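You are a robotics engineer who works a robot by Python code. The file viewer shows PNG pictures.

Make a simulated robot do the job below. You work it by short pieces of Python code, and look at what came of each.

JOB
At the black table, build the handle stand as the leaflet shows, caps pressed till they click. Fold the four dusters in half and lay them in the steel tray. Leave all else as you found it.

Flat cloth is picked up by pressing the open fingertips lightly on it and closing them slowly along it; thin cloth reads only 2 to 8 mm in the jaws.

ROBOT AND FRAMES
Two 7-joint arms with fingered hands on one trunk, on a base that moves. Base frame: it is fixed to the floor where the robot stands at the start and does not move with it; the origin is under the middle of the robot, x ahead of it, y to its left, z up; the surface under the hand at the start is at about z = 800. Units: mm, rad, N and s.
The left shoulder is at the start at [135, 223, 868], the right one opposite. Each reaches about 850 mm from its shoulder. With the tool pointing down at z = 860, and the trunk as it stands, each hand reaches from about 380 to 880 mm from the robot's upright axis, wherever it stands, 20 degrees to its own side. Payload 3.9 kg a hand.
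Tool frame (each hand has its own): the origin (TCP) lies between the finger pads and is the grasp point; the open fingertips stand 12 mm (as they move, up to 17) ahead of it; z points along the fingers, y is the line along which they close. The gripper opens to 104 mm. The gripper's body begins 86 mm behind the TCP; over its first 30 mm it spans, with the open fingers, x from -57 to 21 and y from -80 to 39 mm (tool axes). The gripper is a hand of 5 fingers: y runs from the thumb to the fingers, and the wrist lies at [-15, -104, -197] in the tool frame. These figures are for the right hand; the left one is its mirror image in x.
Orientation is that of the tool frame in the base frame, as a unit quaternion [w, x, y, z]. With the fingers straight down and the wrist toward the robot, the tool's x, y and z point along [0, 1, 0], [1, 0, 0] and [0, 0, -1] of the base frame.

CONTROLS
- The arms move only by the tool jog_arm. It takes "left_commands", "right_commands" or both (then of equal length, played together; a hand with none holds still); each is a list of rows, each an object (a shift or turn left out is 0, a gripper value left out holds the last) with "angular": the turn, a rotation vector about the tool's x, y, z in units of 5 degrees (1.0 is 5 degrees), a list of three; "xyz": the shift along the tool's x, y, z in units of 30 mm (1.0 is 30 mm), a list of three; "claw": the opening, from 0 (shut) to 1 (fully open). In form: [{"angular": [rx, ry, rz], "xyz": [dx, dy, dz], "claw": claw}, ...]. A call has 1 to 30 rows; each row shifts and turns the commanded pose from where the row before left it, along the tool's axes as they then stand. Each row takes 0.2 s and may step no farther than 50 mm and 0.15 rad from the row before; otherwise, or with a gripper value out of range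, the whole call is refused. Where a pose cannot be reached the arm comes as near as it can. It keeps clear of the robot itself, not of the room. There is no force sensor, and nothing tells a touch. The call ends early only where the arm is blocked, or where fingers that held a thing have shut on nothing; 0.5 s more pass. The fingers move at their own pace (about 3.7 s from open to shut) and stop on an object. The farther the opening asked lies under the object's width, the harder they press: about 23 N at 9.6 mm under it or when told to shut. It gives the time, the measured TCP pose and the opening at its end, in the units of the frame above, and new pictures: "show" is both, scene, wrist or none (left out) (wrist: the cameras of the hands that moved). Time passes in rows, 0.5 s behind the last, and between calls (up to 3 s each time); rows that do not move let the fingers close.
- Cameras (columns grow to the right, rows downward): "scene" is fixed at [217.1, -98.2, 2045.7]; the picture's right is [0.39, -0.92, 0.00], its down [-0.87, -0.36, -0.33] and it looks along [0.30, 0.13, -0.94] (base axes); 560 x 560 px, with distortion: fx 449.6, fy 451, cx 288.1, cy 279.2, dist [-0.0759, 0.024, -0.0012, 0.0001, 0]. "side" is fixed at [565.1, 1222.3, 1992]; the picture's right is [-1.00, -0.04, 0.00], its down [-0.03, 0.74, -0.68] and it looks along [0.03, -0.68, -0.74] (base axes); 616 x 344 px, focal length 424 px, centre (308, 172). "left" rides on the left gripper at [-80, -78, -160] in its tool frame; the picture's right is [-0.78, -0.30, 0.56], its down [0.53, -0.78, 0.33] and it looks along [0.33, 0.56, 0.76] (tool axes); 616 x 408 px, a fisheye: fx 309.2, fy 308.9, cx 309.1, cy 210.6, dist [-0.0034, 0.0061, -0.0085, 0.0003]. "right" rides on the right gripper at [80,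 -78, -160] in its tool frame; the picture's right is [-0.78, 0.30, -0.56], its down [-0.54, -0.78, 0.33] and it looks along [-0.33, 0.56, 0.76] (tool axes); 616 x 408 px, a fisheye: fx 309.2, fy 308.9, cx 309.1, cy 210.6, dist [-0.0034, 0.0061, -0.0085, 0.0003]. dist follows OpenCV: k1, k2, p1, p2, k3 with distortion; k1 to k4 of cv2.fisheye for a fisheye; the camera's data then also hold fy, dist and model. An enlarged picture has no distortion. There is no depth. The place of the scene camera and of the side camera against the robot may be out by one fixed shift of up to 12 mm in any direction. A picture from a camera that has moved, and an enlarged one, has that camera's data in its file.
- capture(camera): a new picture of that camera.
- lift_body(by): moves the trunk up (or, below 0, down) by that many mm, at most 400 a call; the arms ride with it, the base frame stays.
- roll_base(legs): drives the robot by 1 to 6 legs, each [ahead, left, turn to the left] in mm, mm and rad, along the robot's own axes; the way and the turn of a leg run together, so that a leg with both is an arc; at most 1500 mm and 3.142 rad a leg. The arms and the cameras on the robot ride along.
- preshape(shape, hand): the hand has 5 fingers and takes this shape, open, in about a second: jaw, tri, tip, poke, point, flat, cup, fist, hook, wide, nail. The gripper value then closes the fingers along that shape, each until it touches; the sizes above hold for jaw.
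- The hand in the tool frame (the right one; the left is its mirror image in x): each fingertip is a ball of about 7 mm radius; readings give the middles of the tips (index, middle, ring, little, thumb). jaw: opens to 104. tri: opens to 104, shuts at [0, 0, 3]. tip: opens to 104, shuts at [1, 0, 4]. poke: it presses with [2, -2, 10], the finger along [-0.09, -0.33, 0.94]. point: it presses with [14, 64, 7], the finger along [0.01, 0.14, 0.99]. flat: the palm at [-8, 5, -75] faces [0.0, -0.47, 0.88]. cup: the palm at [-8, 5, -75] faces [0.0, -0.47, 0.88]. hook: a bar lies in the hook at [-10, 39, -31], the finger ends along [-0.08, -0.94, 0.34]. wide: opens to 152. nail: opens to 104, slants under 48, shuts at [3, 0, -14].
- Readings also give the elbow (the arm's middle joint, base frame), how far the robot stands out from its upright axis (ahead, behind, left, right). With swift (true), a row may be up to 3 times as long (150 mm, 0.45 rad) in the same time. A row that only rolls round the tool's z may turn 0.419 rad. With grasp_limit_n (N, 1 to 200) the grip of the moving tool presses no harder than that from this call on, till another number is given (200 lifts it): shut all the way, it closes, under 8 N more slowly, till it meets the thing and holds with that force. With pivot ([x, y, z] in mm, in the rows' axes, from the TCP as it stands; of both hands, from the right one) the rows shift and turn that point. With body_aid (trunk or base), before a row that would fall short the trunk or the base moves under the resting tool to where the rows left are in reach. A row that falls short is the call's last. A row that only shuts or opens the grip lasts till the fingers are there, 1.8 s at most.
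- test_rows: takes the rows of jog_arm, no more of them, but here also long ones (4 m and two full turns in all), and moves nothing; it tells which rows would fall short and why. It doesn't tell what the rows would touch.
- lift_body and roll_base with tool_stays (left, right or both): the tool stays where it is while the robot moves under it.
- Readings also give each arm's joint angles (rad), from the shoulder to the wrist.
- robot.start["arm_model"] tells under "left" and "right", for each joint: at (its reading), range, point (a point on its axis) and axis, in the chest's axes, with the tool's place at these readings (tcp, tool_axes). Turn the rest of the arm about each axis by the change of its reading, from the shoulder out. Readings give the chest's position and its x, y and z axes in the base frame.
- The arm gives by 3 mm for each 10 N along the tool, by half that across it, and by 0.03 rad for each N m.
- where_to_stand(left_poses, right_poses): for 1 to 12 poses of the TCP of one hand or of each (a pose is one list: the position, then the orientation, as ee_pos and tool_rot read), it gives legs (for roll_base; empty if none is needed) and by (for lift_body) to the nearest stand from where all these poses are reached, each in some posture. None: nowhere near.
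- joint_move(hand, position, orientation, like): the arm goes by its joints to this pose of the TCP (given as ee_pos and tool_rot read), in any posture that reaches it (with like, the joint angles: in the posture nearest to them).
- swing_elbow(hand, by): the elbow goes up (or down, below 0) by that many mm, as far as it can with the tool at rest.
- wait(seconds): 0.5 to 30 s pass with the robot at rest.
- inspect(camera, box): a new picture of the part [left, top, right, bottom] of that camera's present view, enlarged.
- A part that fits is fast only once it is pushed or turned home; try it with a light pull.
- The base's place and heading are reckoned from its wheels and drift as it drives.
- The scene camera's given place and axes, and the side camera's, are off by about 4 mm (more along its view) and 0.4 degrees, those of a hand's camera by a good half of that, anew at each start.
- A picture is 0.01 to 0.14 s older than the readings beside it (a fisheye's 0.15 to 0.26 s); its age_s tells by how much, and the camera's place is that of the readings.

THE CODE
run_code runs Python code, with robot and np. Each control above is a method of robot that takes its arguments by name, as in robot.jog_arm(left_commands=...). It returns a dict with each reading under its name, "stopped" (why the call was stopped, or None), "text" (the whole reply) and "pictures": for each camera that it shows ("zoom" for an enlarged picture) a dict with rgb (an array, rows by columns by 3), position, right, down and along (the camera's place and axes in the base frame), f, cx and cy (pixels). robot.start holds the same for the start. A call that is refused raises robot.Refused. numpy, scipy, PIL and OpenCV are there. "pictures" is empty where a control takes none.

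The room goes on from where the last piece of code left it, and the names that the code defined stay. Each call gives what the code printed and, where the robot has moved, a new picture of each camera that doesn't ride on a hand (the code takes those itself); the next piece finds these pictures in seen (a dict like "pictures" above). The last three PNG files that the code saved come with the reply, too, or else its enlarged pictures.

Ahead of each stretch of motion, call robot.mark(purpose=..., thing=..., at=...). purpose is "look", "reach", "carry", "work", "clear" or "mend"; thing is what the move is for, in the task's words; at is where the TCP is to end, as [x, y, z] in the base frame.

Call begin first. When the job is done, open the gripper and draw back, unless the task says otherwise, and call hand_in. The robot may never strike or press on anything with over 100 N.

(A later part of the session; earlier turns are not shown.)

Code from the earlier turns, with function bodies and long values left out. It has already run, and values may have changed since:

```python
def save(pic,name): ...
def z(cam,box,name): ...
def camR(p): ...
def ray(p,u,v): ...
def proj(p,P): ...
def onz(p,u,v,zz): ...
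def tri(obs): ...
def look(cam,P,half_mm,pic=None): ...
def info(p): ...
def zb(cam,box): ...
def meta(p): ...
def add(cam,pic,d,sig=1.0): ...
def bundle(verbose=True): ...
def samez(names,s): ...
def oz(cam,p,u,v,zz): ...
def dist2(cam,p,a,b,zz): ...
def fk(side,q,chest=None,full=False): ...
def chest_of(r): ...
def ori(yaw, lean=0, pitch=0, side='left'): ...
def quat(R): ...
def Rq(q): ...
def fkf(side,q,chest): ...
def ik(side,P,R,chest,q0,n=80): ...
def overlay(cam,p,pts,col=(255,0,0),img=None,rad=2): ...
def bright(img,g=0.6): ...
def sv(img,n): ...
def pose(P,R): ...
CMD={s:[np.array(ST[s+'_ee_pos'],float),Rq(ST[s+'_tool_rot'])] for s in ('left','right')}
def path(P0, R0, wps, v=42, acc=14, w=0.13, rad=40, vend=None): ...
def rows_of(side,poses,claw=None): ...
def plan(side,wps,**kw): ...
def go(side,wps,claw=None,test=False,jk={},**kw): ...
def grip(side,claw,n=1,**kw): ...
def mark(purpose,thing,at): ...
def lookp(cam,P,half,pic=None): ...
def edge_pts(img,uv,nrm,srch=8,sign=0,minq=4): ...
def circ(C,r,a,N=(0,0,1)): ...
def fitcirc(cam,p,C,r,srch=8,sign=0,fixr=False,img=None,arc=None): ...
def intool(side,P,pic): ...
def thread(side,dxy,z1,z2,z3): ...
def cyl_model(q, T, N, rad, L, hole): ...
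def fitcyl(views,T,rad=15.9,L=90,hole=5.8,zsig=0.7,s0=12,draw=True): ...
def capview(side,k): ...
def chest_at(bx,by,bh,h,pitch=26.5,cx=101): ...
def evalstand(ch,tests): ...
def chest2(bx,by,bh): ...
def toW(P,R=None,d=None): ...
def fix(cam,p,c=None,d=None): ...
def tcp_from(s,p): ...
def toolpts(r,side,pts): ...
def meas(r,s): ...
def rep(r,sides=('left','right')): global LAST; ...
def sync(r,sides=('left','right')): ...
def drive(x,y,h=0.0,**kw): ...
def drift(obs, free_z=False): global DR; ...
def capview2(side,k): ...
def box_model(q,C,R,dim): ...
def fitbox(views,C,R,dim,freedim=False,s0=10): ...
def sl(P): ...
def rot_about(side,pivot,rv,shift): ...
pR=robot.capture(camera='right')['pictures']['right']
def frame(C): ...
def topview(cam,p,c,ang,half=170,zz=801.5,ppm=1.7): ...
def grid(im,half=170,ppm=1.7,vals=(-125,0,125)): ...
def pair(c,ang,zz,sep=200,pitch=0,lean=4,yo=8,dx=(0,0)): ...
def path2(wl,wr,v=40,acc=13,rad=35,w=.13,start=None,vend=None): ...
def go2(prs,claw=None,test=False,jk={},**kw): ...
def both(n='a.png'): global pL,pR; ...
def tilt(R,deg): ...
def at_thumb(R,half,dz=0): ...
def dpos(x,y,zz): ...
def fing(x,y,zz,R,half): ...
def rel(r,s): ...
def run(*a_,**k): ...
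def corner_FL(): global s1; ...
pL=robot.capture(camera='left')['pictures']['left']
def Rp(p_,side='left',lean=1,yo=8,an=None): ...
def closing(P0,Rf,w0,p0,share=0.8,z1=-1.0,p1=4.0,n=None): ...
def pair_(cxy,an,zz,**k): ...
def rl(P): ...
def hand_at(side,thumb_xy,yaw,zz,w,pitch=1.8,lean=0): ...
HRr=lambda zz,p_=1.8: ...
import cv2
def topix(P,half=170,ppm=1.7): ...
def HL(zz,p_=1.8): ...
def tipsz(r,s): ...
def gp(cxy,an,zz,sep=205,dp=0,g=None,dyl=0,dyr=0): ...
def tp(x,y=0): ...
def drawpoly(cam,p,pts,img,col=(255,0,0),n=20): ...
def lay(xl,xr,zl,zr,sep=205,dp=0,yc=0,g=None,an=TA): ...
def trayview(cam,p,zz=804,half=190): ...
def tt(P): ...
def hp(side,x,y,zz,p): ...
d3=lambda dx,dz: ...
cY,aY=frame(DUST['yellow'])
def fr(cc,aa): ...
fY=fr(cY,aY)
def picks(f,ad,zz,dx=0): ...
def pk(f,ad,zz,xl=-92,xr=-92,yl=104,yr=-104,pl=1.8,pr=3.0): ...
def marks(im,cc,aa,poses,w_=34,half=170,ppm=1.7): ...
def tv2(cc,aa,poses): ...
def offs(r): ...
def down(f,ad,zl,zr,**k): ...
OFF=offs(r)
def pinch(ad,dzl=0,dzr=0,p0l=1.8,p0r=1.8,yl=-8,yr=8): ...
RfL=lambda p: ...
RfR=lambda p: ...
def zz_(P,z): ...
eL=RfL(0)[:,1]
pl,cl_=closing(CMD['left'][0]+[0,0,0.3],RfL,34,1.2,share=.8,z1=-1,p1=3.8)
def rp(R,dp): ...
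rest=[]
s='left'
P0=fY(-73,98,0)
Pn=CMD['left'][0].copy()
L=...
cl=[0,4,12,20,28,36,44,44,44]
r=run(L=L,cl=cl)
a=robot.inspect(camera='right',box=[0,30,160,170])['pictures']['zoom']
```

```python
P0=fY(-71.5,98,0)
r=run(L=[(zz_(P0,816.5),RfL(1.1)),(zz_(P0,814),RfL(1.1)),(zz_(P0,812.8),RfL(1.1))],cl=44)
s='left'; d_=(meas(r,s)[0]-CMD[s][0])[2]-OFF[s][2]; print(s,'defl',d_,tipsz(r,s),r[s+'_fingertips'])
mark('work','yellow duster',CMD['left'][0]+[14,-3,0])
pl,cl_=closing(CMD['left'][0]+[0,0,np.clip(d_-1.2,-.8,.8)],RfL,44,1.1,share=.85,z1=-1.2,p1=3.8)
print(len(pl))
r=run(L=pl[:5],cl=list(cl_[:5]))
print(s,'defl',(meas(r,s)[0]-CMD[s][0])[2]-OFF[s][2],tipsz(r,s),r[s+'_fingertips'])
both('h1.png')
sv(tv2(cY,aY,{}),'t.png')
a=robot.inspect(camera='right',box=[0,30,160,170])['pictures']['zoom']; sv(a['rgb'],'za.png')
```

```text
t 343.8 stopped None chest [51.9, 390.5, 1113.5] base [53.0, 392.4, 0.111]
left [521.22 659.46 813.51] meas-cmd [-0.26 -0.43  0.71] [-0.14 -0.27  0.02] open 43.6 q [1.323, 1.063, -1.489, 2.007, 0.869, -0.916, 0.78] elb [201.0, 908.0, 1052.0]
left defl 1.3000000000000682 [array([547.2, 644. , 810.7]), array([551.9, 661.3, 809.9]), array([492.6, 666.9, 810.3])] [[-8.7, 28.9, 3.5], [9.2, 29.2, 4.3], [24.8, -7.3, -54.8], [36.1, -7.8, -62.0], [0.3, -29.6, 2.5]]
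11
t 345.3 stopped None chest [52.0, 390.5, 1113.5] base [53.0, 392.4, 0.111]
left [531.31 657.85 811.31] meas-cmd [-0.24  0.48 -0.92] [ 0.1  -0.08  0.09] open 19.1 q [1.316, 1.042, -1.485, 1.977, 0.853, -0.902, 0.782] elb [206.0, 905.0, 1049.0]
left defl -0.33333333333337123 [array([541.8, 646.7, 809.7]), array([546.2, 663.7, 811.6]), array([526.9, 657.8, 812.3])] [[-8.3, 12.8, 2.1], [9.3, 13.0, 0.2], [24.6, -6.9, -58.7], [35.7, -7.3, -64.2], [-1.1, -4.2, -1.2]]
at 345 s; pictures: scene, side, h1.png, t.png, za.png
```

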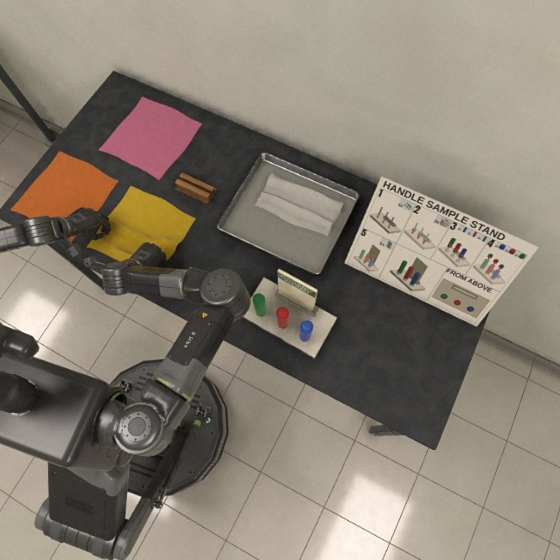

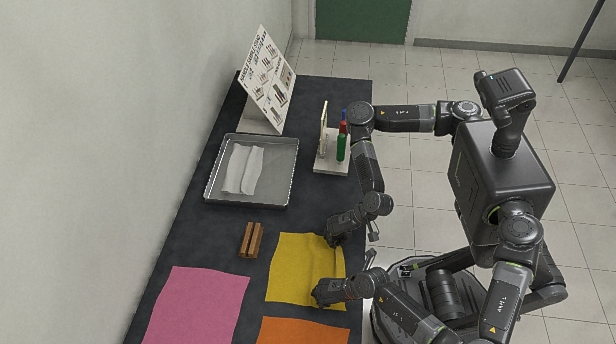

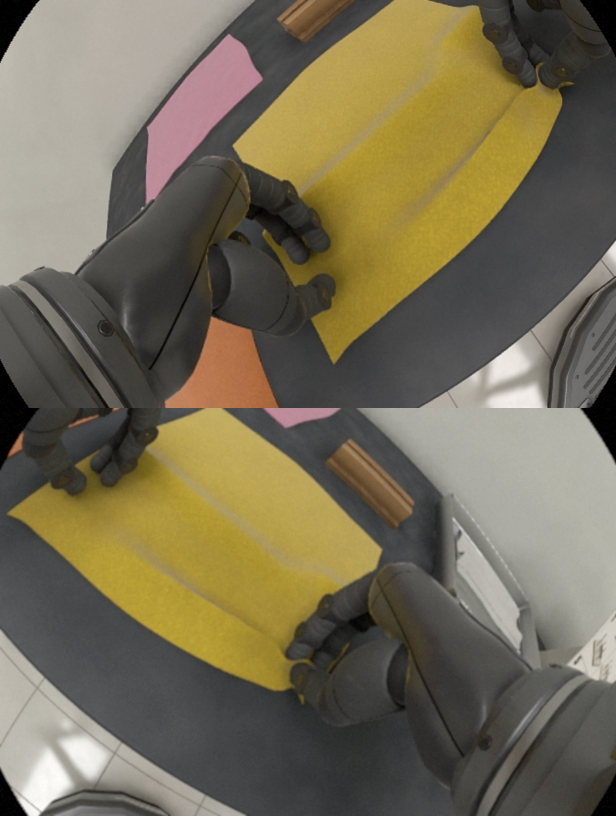

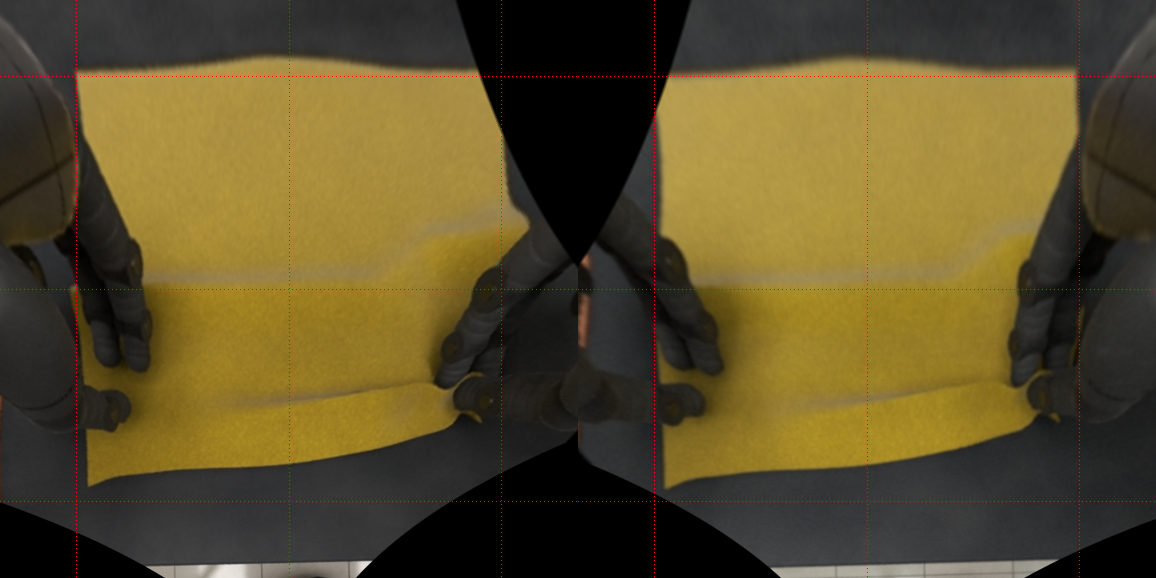

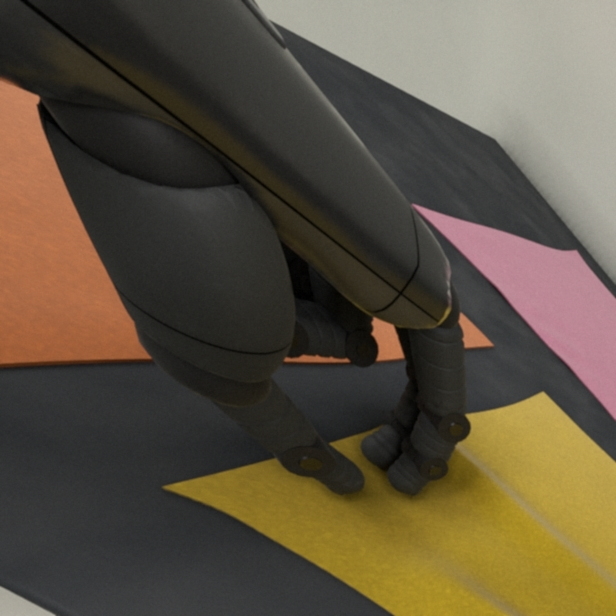

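```python
b=robot.inspect(camera='left',box=[260,200,370,320])['pictures']['zoom']
ia=a['rgb'].copy(); ib=bright(b['rgb'],.8).copy()
for P in tipsz(r,'left'):
    for cam,p,im in(('right',a,ia),('left',b,ib)):
        u=proj(fix(cam,p),P); rad=7*p['f']/np.linalg.norm(P-np.array(p['position']))
        cv2.circle(im,(int(u[0]),int(u[1])),int(rad),(255,0,255),1)
sv(np.hstack([ia,ib]),'za.png')
r2=robot.capture(camera='left'); print({k:v for k,v in r2.items() if k not in('pictures',)})
print(r['text'][:1500])
```

```text
{'stopped': None, 'text': 'taken', 'taken': ''}
clock: 345.3
left_ee_pos: [528.4, 657.0, 811.0]
left_tool_rot: [0.015, 0.787, 0.616, 0.013]
left_opening: 19.1
left_shape: tri
left_fingertips: [[-8.3, 12.8, 2.1], [9.3, 13.0, 0.2], [24.6, -6.9, -58.7], [35.7, -7.3, -64.2], [-1.1, -4.2, -1.2]]
left_joint angles: [1.316, 1.042, -1.485, 1.977, 0.853, -0.902, 0.782]
left_elbow: [206.0, 905.0, 1049.0]
right_ee_pos: [505.5, 460.5, 811.6]
right_tool_rot: [0.016, 0.693, 0.72, 0.018]
right_opening: 5.0
right_shape: tri
right_fingertips: [[10.3, 8.6, 3.0], [-7.9, 7.0, 2.4], [-24.2, -4.2, -65.2], [-36.7, -6.5, -69.0], [1.5, -1.9, -0.3]]
right_joint angles: [1.585, 0.236, -1.833, 1.902, -2.423, 1.511, -1.265]
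right_elbow: [441.0, 150.0, 1079.0]
left joints allow a turn about the tool's z of: [3.316, -2.443]
trunk travel left (down, up): [-229.0, 162.0]
robot x, y, heading: [53.0, 392.4, 0.111]
stands out: [560.0, 400.0, 570.0, 340.0]
chest position: [52.0, 390.5, 1113.5]
chest axes: [[0.9892, 0.11, -0.0966], [-0.1107, 0.9939, -0.0012], [0.0959, 0.0118, 0.9953]]
at 345 s; pictures: za.png
```

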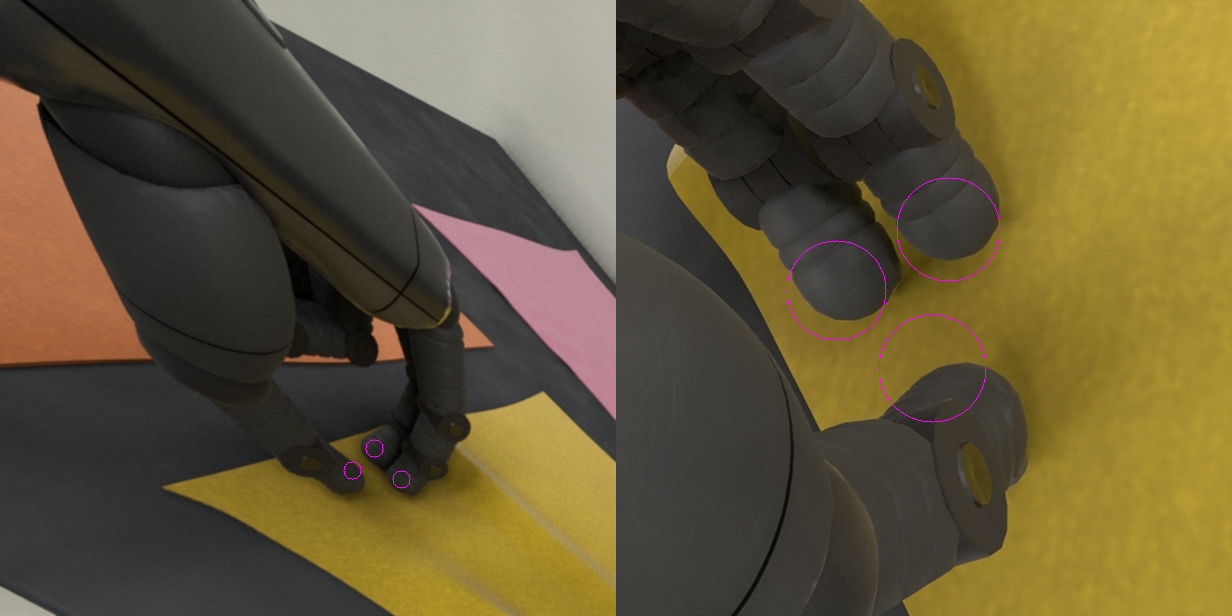

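```python
r=robot.wait(seconds=0.5); print(r['left_fingertips'],r['left_opening'],meas(r,'left')[0]-CMD['left'][0])
a=robot.inspect(camera='right',box=[40,40,140,110])['pictures']['zoom']
b=robot.inspect(camera='left',box=[260,200,370,320])['pictures']['zoom']
ia=bright(a['rgb'],.7).copy(); ib=bright(b['rgb'],.8).copy()
for P in tipsz(r,'left'):
    for cam,p,im in(('right',a,ia),('left',b,ib)):
        u=proj(fix(cam,p),P); rad=7*p['f']/np.linalg.norm(P-np.array(p['position']))
        cv2.circle(im,(int(u[0]),int(u[1])),int(rad),(255,0,255),1)
print(ia.shape,ib.shape)
sv(ia,'za.png'); sv(ib,'zb.png')
```

```text
[[-10.1, 17.2, 4.2], [9.3, 16.6, 3.5], [25.1, -7.1, -55.0], [36.5, -7.7, -62.4], [-0.2, -16.1, 2.4]] 18.8 [ 0.26 -0.12  0.78]
(616, 616, 3) (616, 616, 3)
at 346 s; pictures: scene, side, za.png, zb.png
```

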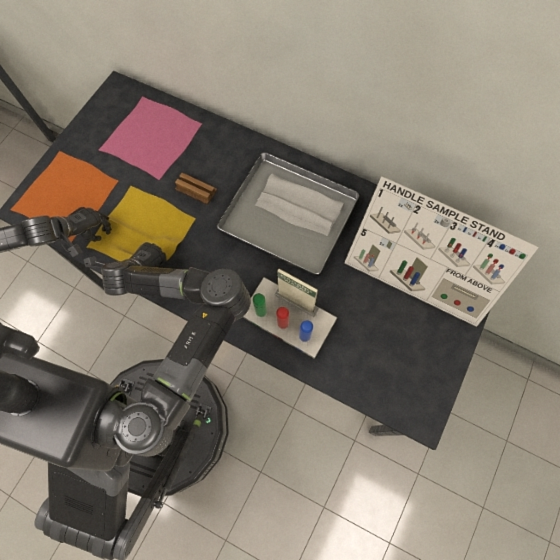

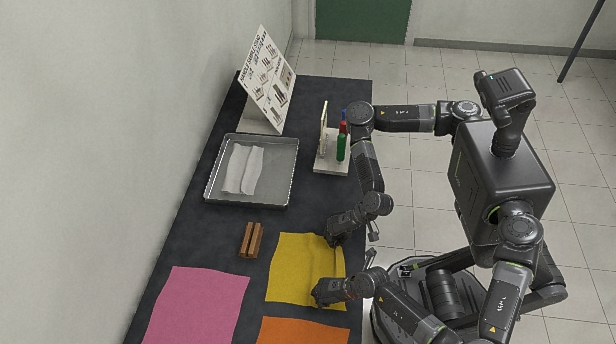

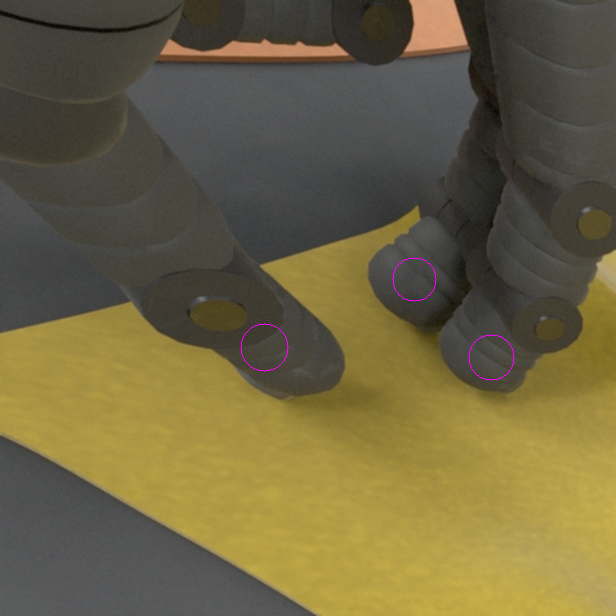

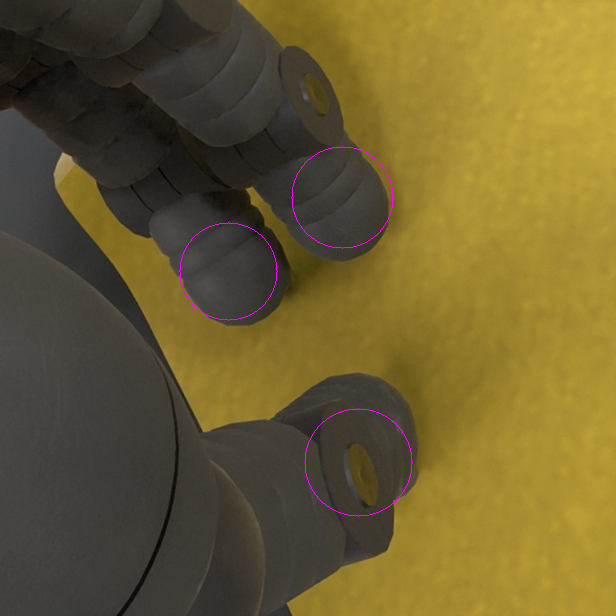

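```python
mark('mend','yellow duster',fY(-75,98,813))
P0=fY(-75,98,0); Pn=CMD['left'][0].copy(); pn=np.degrees(np.arcsin(CMD['left'][1][2,1]))
L=[(zz_(Pn,816),RfL(pn))]+[(zz_(Pn+(P0-Pn)*t,819),RfL(pn+(1.2-pn)*t)) for t in(.1,.35,.65,.9,1)]+[(zz_(P0,816),RfL(1.2)),(zz_(P0,814),RfL(1.2)),(zz_(P0,813.0),RfL(1.2))]
cl=[19,24,31,38,42,42,42,42,42]
r=run(L=L,cl=cl)
s='left'; d_=(meas(r,s)[0]-CMD[s][0])[2]-OFF[s][2]; print(s,'defl',d_,tipsz(r,s),r[s+'_fingertips'])
both('h1.png')
sv(np.hstack([marks(grid(topview(s,p,cY,aY)),cY,aY,{'left':meas(r,'left')},42) for s,p in(('left',pL),('right',pR))]),'t.png')
```

```text
t 348.0 stopped None chest [51.7, 390.4, 1113.5] base [53.0, 392.4, 0.111]
left [517.52 660.57 814.01] meas-cmd [-0.47  0.3   1.01] [ 0.02 -0.35  0.09] open 40.3 q [1.337, 1.075, -1.51, 2.021, 0.862, -0.911, 0.794] elb [198.0, 910.0, 1055.0]
left defl 1.6000000000000227 [array([543.1, 645.8, 811.9]), array([547.2, 663.3, 810.5]), array([489.8, 667.9, 809.3])] [[-8.2, 28.3, 2.9], [9.8, 28.0, 4.3], [25.1, -7.1, -55.0], [36.5, -7.7, -62.4], [0.4, -28.8, 3.9]]
at 348 s; pictures: scene, side, h1.png, t.png
```

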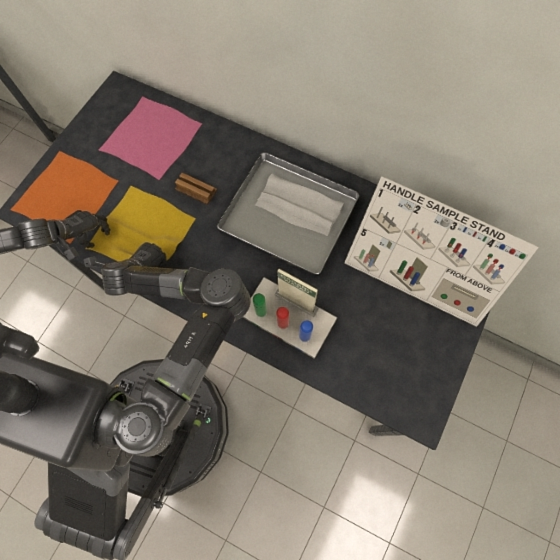

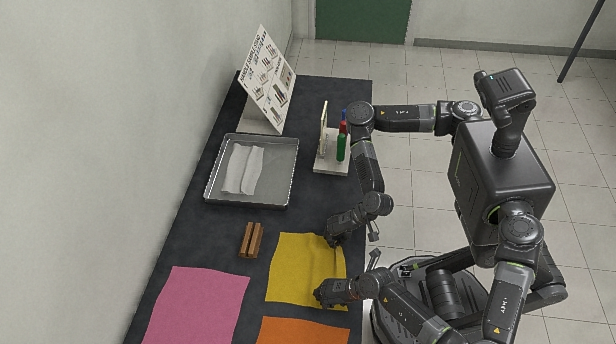

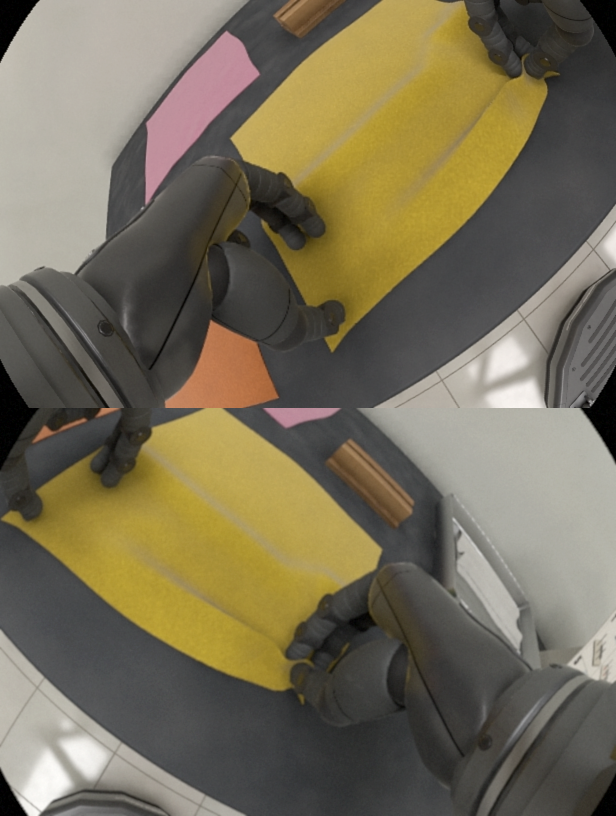

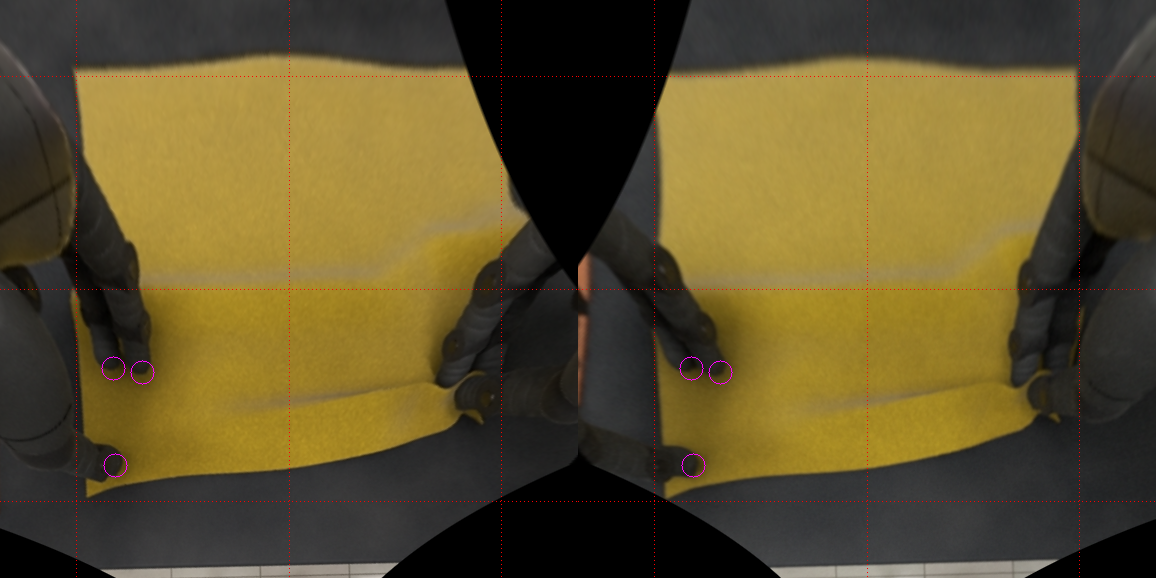

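```python
mark('work','yellow duster',CMD['left'][0]+[13,-3,0])
pl,cl_=closing(CMD['left'][0]+[0,0,0.1],RfL,42,0.9,share=.75,z1=-1.0,p1=3.2,n=10)
r=run(L=pl[:5],cl=list(cl_[:5]),grasp_limit_n=5)
s='left'; print(s,'defl',(meas(r,s)[0]-CMD[s][0])[2]-OFF[s][2],tipsz(r,s),r[s+'_fingertips'],cl_)
both('h1.png')
sv(tv2(cY,aY,{}),'t.png')
a=robot.inspect(camera='right',box=[0,30,160,170])['pictures']['zoom']; sv(a['rgb'],'za.png')
```

```text
t 349.5 stopped None chest [51.3, 390.3, 1113.5] base [53.0, 392.4, 0.111]
left [524.71 657.96 813.51] meas-cmd [-0.92 -0.4   0.91] [-0.08  0.25 -0.08] open 31.4 q [1.339, 1.054, -1.506, 1.993, 0.876, -0.906, 0.78] elb [204.0, 907.0, 1054.0]
left defl 1.5 [array([541. , 645.3, 811.6]), array([544.7, 661.9, 811.1]), array([499.1, 664.6, 809.8])] [[-8.3, 18.8, 2.4], [8.7, 18.3, 2.9], [25.3, -7.1, -55.8], [35.1, -7.9, -63.1], [0.2, -26.5, 3.0]] [37.800000000000004, 33.6, 29.4, 25.2, 21.0, 16.8, 12.600000000000001, 8.399999999999999, 4.199999999999999, 0.0, 0, 0]
at 350 s; pictures: scene, side, h1.png, t.png, za.png
```

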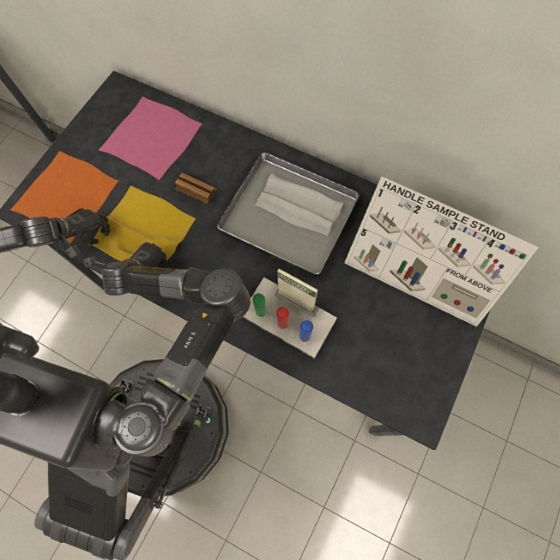

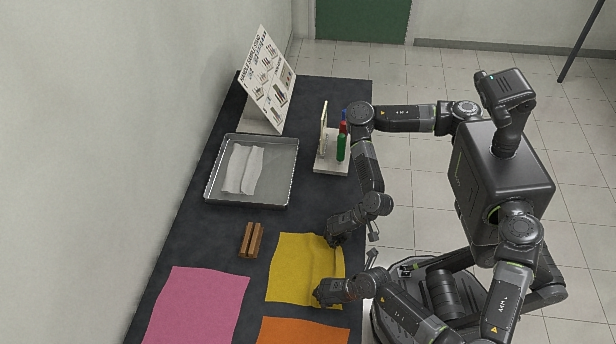

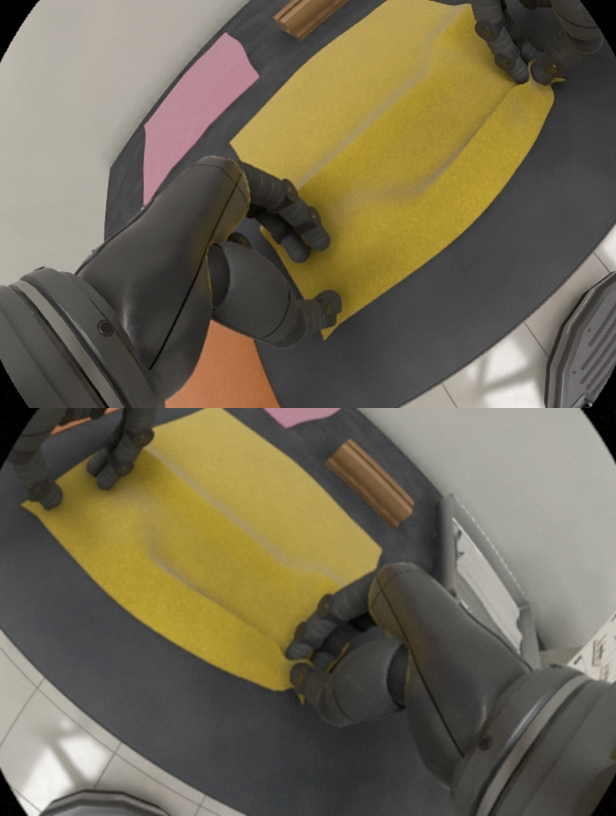

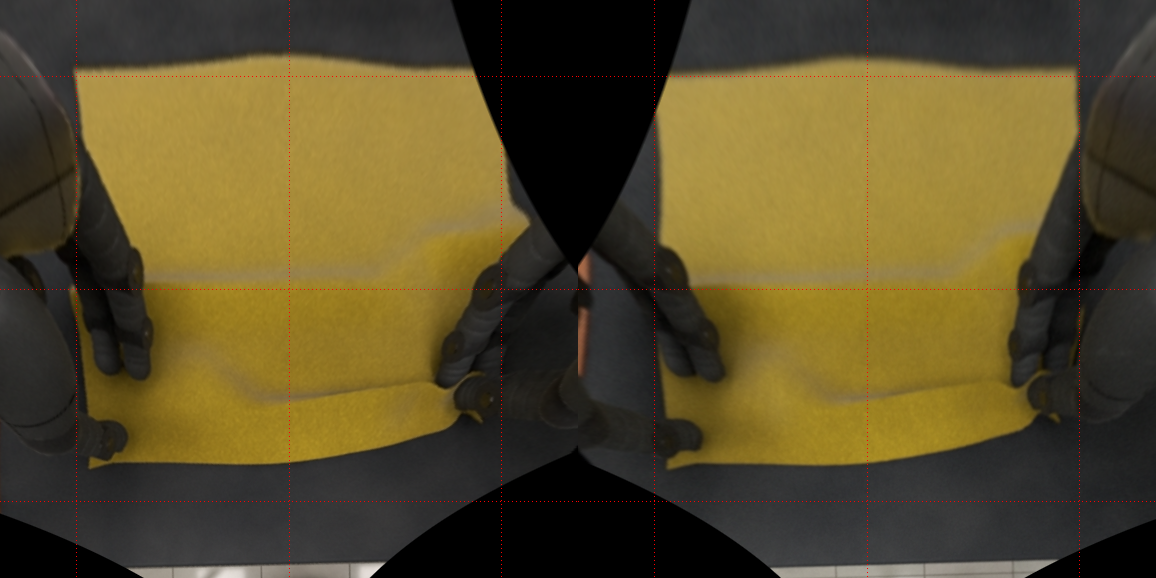

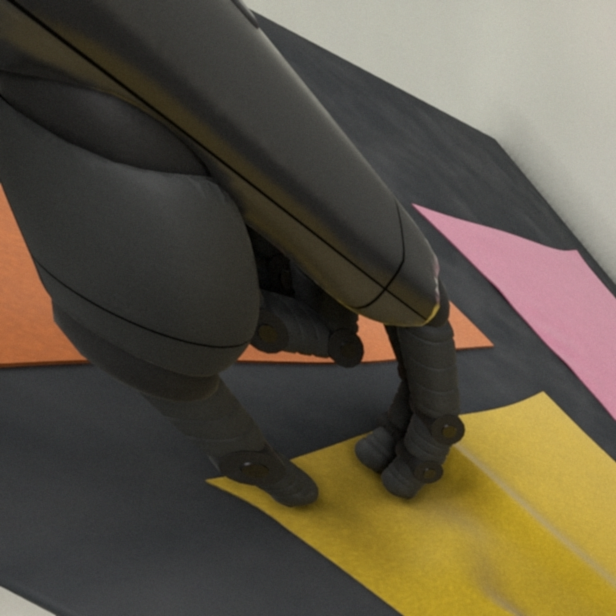

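```python
mark('mend','yellow duster',fY(-82,98,813))
P0=fY(-82,98,0); Pn=CMD['left'][0].copy(); pn=np.degrees(np.arcsin(CMD['left'][1][2,1]))
L=[(zz_(Pn,815.5),RfL(pn)),(zz_(Pn,819),RfL(pn))]+[(zz_(Pn+(P0-Pn)*t,820),RfL(pn+(2-pn)*t)) for t in(.15,.35,.6,.8,.95,1)]
cl=[21,21,32,42,50,58,58,58]
r=run(L=L,cl=cl,grasp_limit_n=200)
r=robot.wait(seconds=0.5); print(r['left_fingertips'],r['left_opening']); OFF['left']=offs(r)['left']; print(OFF)
both('h1.png')
sv(np.hstack([marks(grid(topview(s,p,cY,aY)),cY,aY,{'left':meas(r,'left')},58) for s,p in(('left',pL),('right',pR))]),'t.png')
a=robot.inspect(camera='right',box=[0,30,160,170])['pictures']['zoom']; sv(a['rgb'],'za.png')
```

```text
t 352.0 stopped None chest [51.9, 390.5, 1113.5] base [53.0, 392.4, 0.111]
left [510.92 661.88 819.61] meas-cmd [-0.11  0.87 -0.39] [ 0.07 -0.13  0.02] open 56.8 q [1.332, 1.101, -1.496, 2.056, 0.855, -0.913, 0.799] elb [191.0, 914.0, 1057.0]
[[-9.0, 35.4, 4.6], [9.2, 35.5, 4.3], [24.4, -7.3, -54.6], [37.0, -7.7, -62.0], [0.0, -37.4, 2.8]] 56.8
{'left': array([-0.21,  0.87, -0.49]), 'right': array([-0.01, -0.47,  0.51])}
at 353 s; pictures: scene, side, h1.png, t.png, za.png
```

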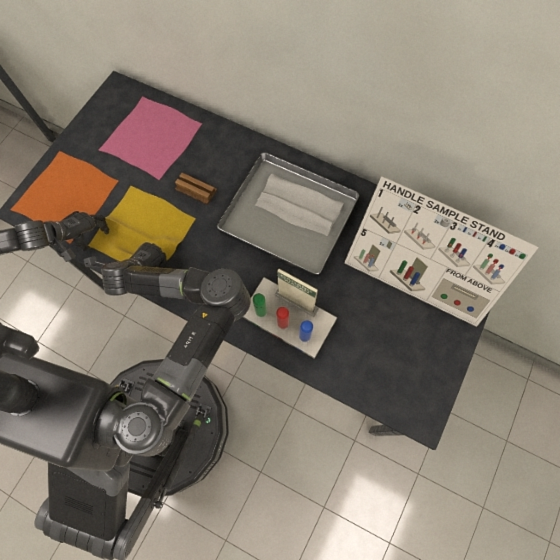

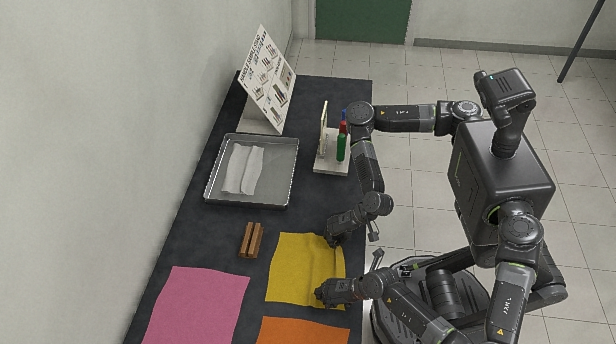

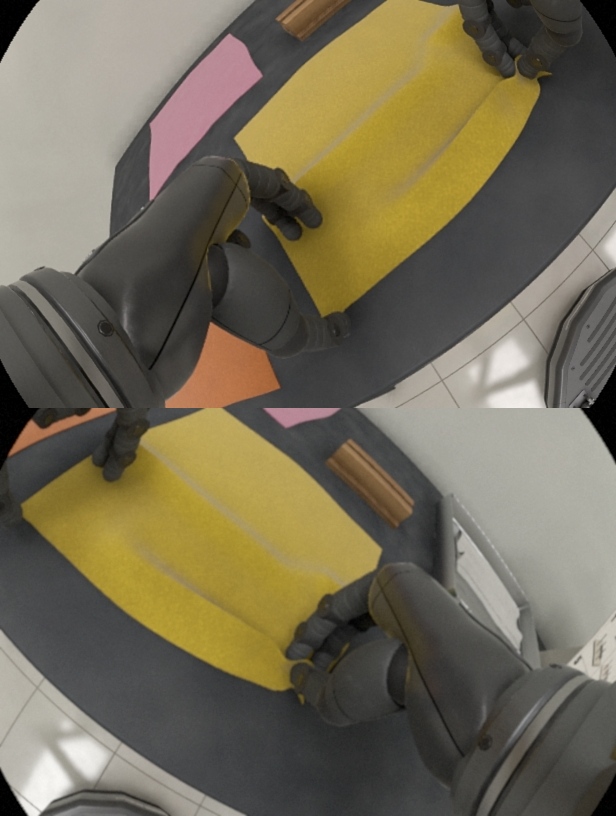

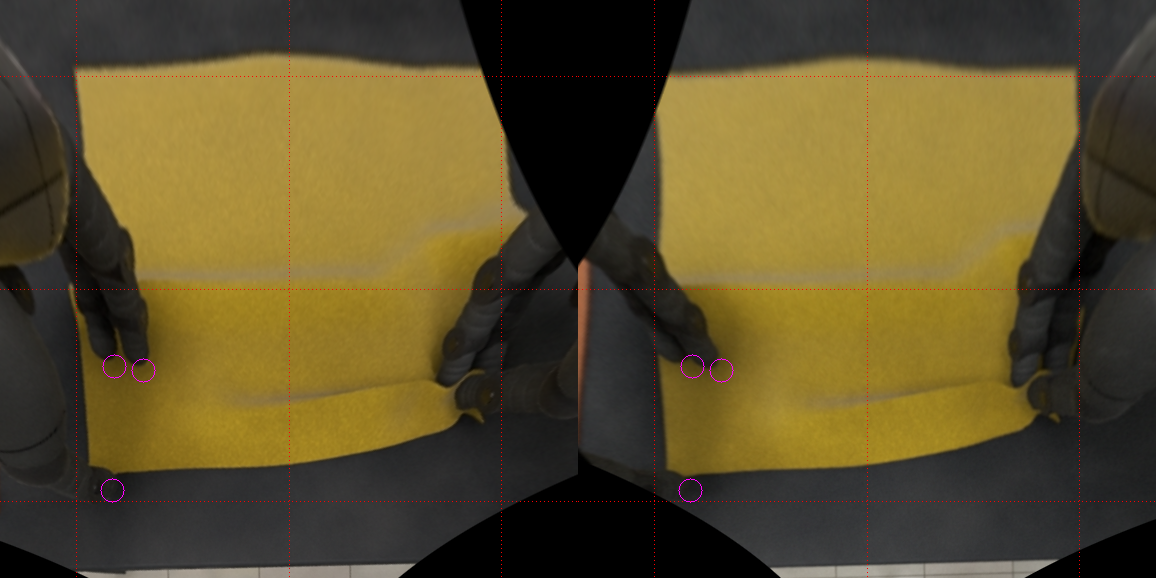

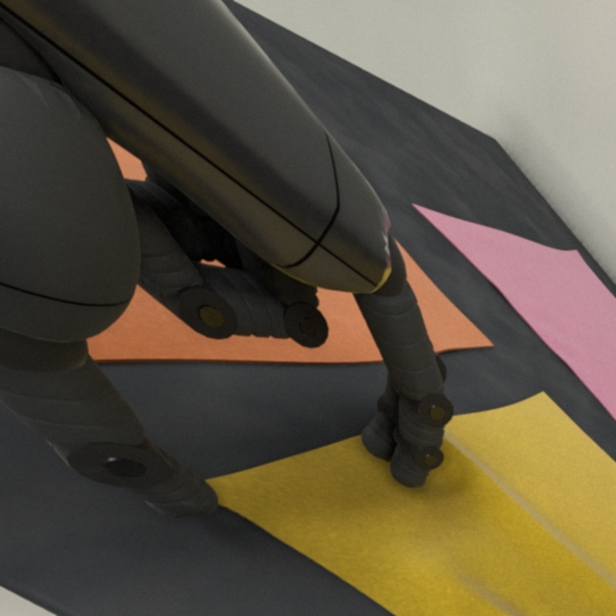

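```python
P0=fY(-77,98,0)
r=run(L=[(zz_(P0,817),RfL(2.2)),(zz_(P0,814),RfL(2.2)),(zz_(P0,812.4),RfL(2.2))],cl=58)
s='left'; d_=(meas(r,s)[0]-CMD[s][0])[2]-OFF[s][2]; print(s,'defl',d_,tipsz(r,s),r[s+'_fingertips'])
mark('work','yellow duster',CMD['left'][0]+[20,-5,0])
z0=CMD['left'][0][2]+np.clip(d_-0.9,-.6,.6)
L=[(zz_(P0+eL*2*i,z0),RfL(2.2-0.04*i)) for i in range(1,6)]
r=run(L=L,cl=[58-4*i for i in range(1,6)])
print(s,'defl',(meas(r,s)[0]-CMD[s][0])[2]-OFF[s][2],tipsz(r,s),r[s+'_fingertips'])
both('h1.png')
sv(tv2(cY,aY,{}),'t.png')
a=robot.inspect(camera='right',box=[0,30,160,170])['pictures']['zoom']; sv(a['rgb'],'za.png')
```

```text
t 353.3 stopped None chest [51.7, 390.5, 1113.5] base [53.0, 392.4, 0.111]
left [515.72 660.47 813.51] meas-cmd [-0.29 -0.01  1.11] [ 0.05  0.15 -0.07] open 56.8 q [1.319, 1.084, -1.497, 2.032, 0.845, -0.902, 0.799] elb [195.0, 911.0, 1054.0]
left defl 1.6000000000000227 [array([547.4, 643. , 811.3]), array([552.5, 660.7, 810.5]), array([479.6, 669.6, 809.4])] [[-9.2, 34.9, 3.5], [9.2, 35.5, 4.3], [24.4, -7.3, -54.6], [37.0, -7.7, -62.0], [0.0, -37.4, 2.8]]
t 354.8 stopped None chest [51.9, 390.3, 1113.5] base [53.1, 392.4, 0.111]
left [526.01 657.96 813.31] meas-cmd [ 0.31 -0.09  0.31] [-0.   -0.04 -0.07] open 34.6 q [1.325, 1.056, -1.494, 1.997, 0.857, -0.904, 0.785] elb [203.0, 907.0, 1052.0]
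left defl 0.7999999999999545 [array([549.8, 643.4, 809.5]), array([552.1, 660.9, 810.2]), array([503.3, 663.4, 809. ])] [[-8.3, 26.5, 4.8], [9.2, 24.5, 4.0], [23.8, -8.3, -57.7], [36.6, -8.9, -63.3], [-0.3, -23.5, 3.5]]
at 355 s; pictures: scene, side, h1.png, t.png, za.png
```

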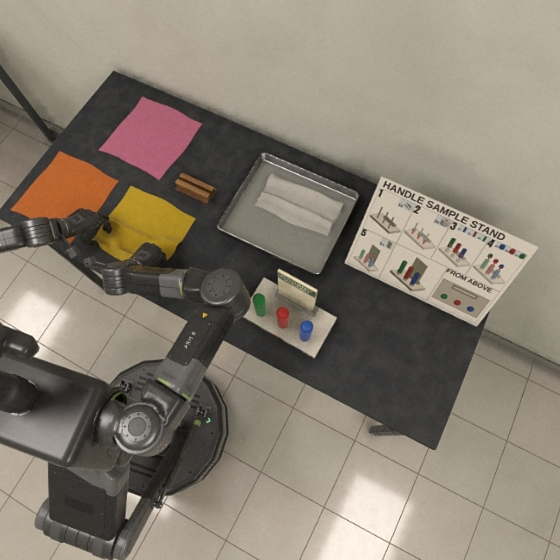

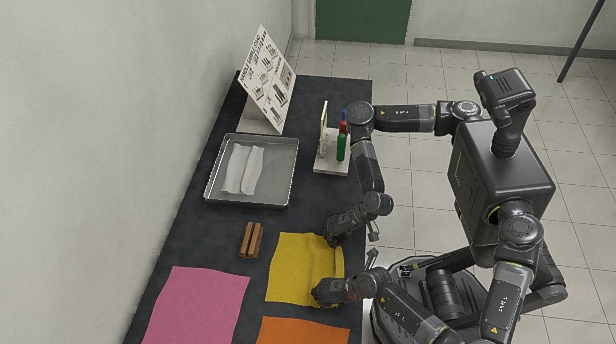

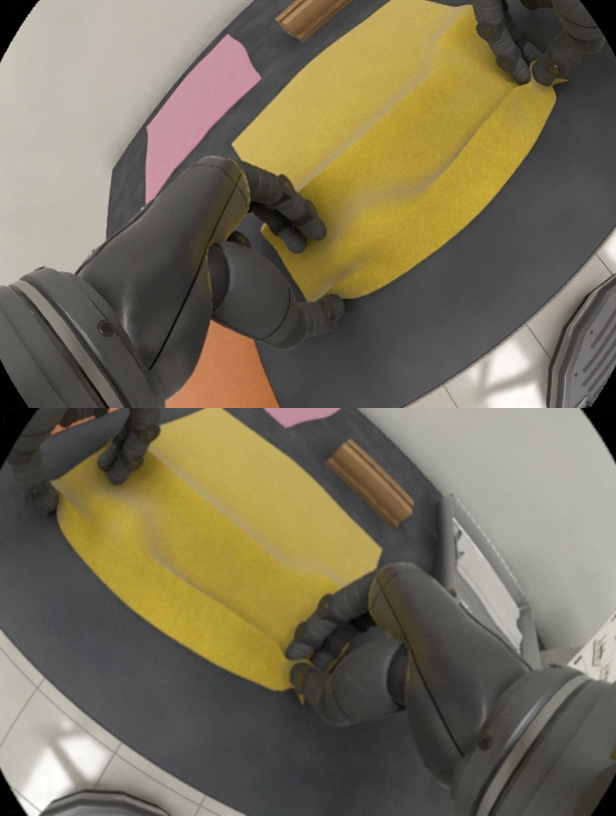

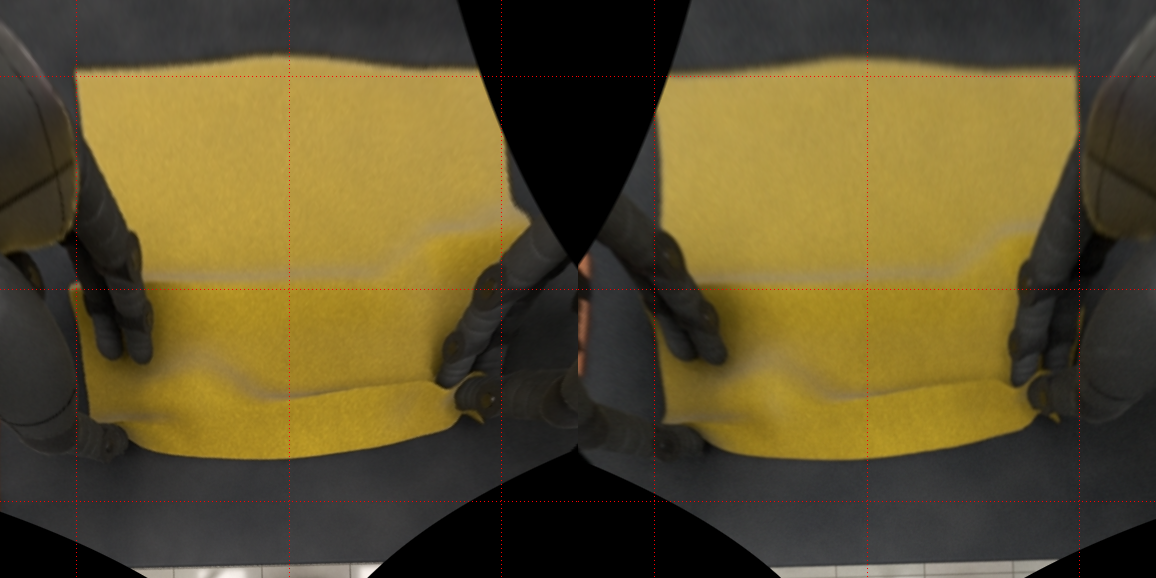

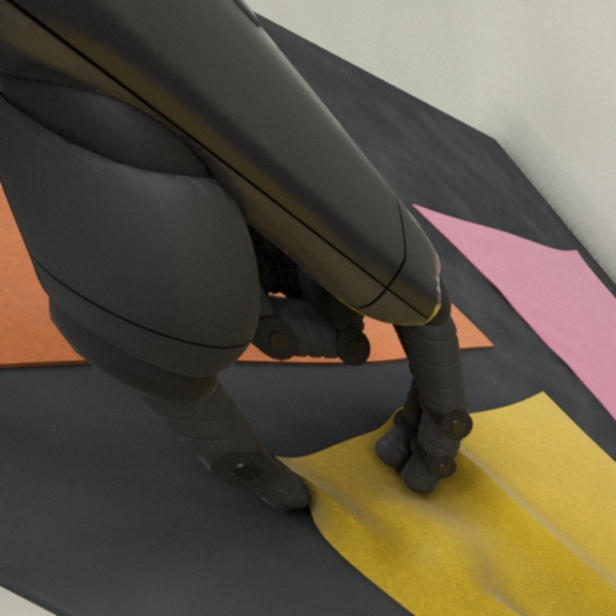

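```python
a=robot.inspect(camera='right',box=[25,55,125,135])['pictures']['zoom']
b=robot.inspect(camera='left',box=[260,205,390,335])['pictures']['zoom']
sv(np.hstack([a['rgb'],b['rgb']]),'za.png')
d2=robot.inspect(camera='side',box=[305,275,365,315])['pictures']['zoom']; sv(bright(d2['rgb'],1.),'zd.png')
```

```text
at 355 s; pictures: za.png, zd.png
```

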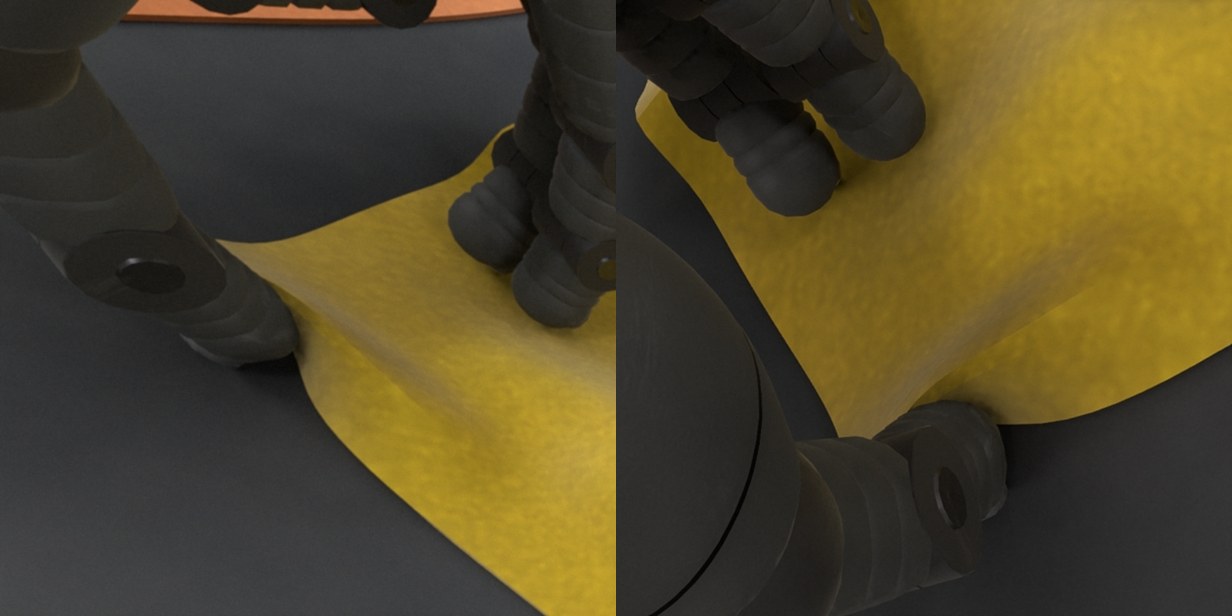

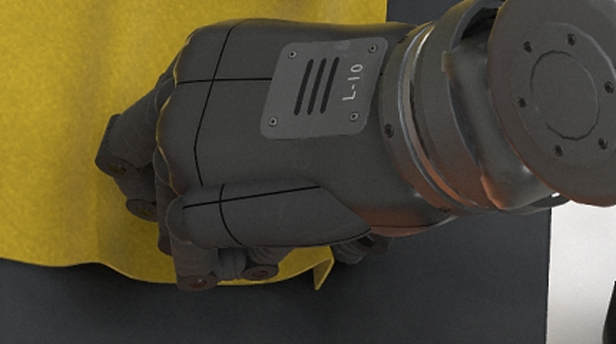

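```python
P0=CMD['left'][0].copy(); n=8
L=[(P0+eL*(-1.5*i/n)+[0,0,min(i,4)*0.55],RfL(2+i/n)) for i in range(1,n+1)]
cl=[38*(1-i/n) for i in range(1,n+1)]
r=run(L=L+[L[-1]]*2,cl=cl+[0,0])
print(s,'defl',(meas(r,s)[0]-CMD[s][0])[2]-OFF[s][2],tipsz(r,s),r[s+'_fingertips'])
both('h1.png')
a=robot.inspect(camera='right',box=[25,55,125,135])['pictures']['zoom']
b=robot.inspect(camera='left',box=[260,205,390,335])['pictures']['zoom']
sv(np.hstack([a['rgb'],b['rgb']]),'za.png')
d2=robot.inspect(camera='side',box=[305,275,365,315])['pictures']['zoom']; sv(bright(d2['rgb'],1.),'zd.png')
```

```text
t 357.6 stopped None chest [51.9, 390.3, 1113.5] base [53.1, 392.4, 0.111]
left [524.11 658.66 816.01] meas-cmd [-0.13  0.25  0.81] [ 0.03 -0.11 -0.07] open 4.0 q [1.318, 1.07, -1.489, 2.016, 0.836, -0.895, 0.799] elb [199.0, 909.0, 1052.0]
left defl 1.2999999999999545 [array([530.6, 647.4, 813. ]), array([532.6, 664.8, 814.2]), array([521.8, 657.7, 815.7])] [[-9.3, 8.9, 3.5], [8.0, 6.6, 2.2], [24.3, -3.2, -65.9], [36.9, -5.3, -70.0], [-1.5, -2.0, 0.2]]
at 358 s; pictures: scene, side, h1.png, za.png, zd.png
```

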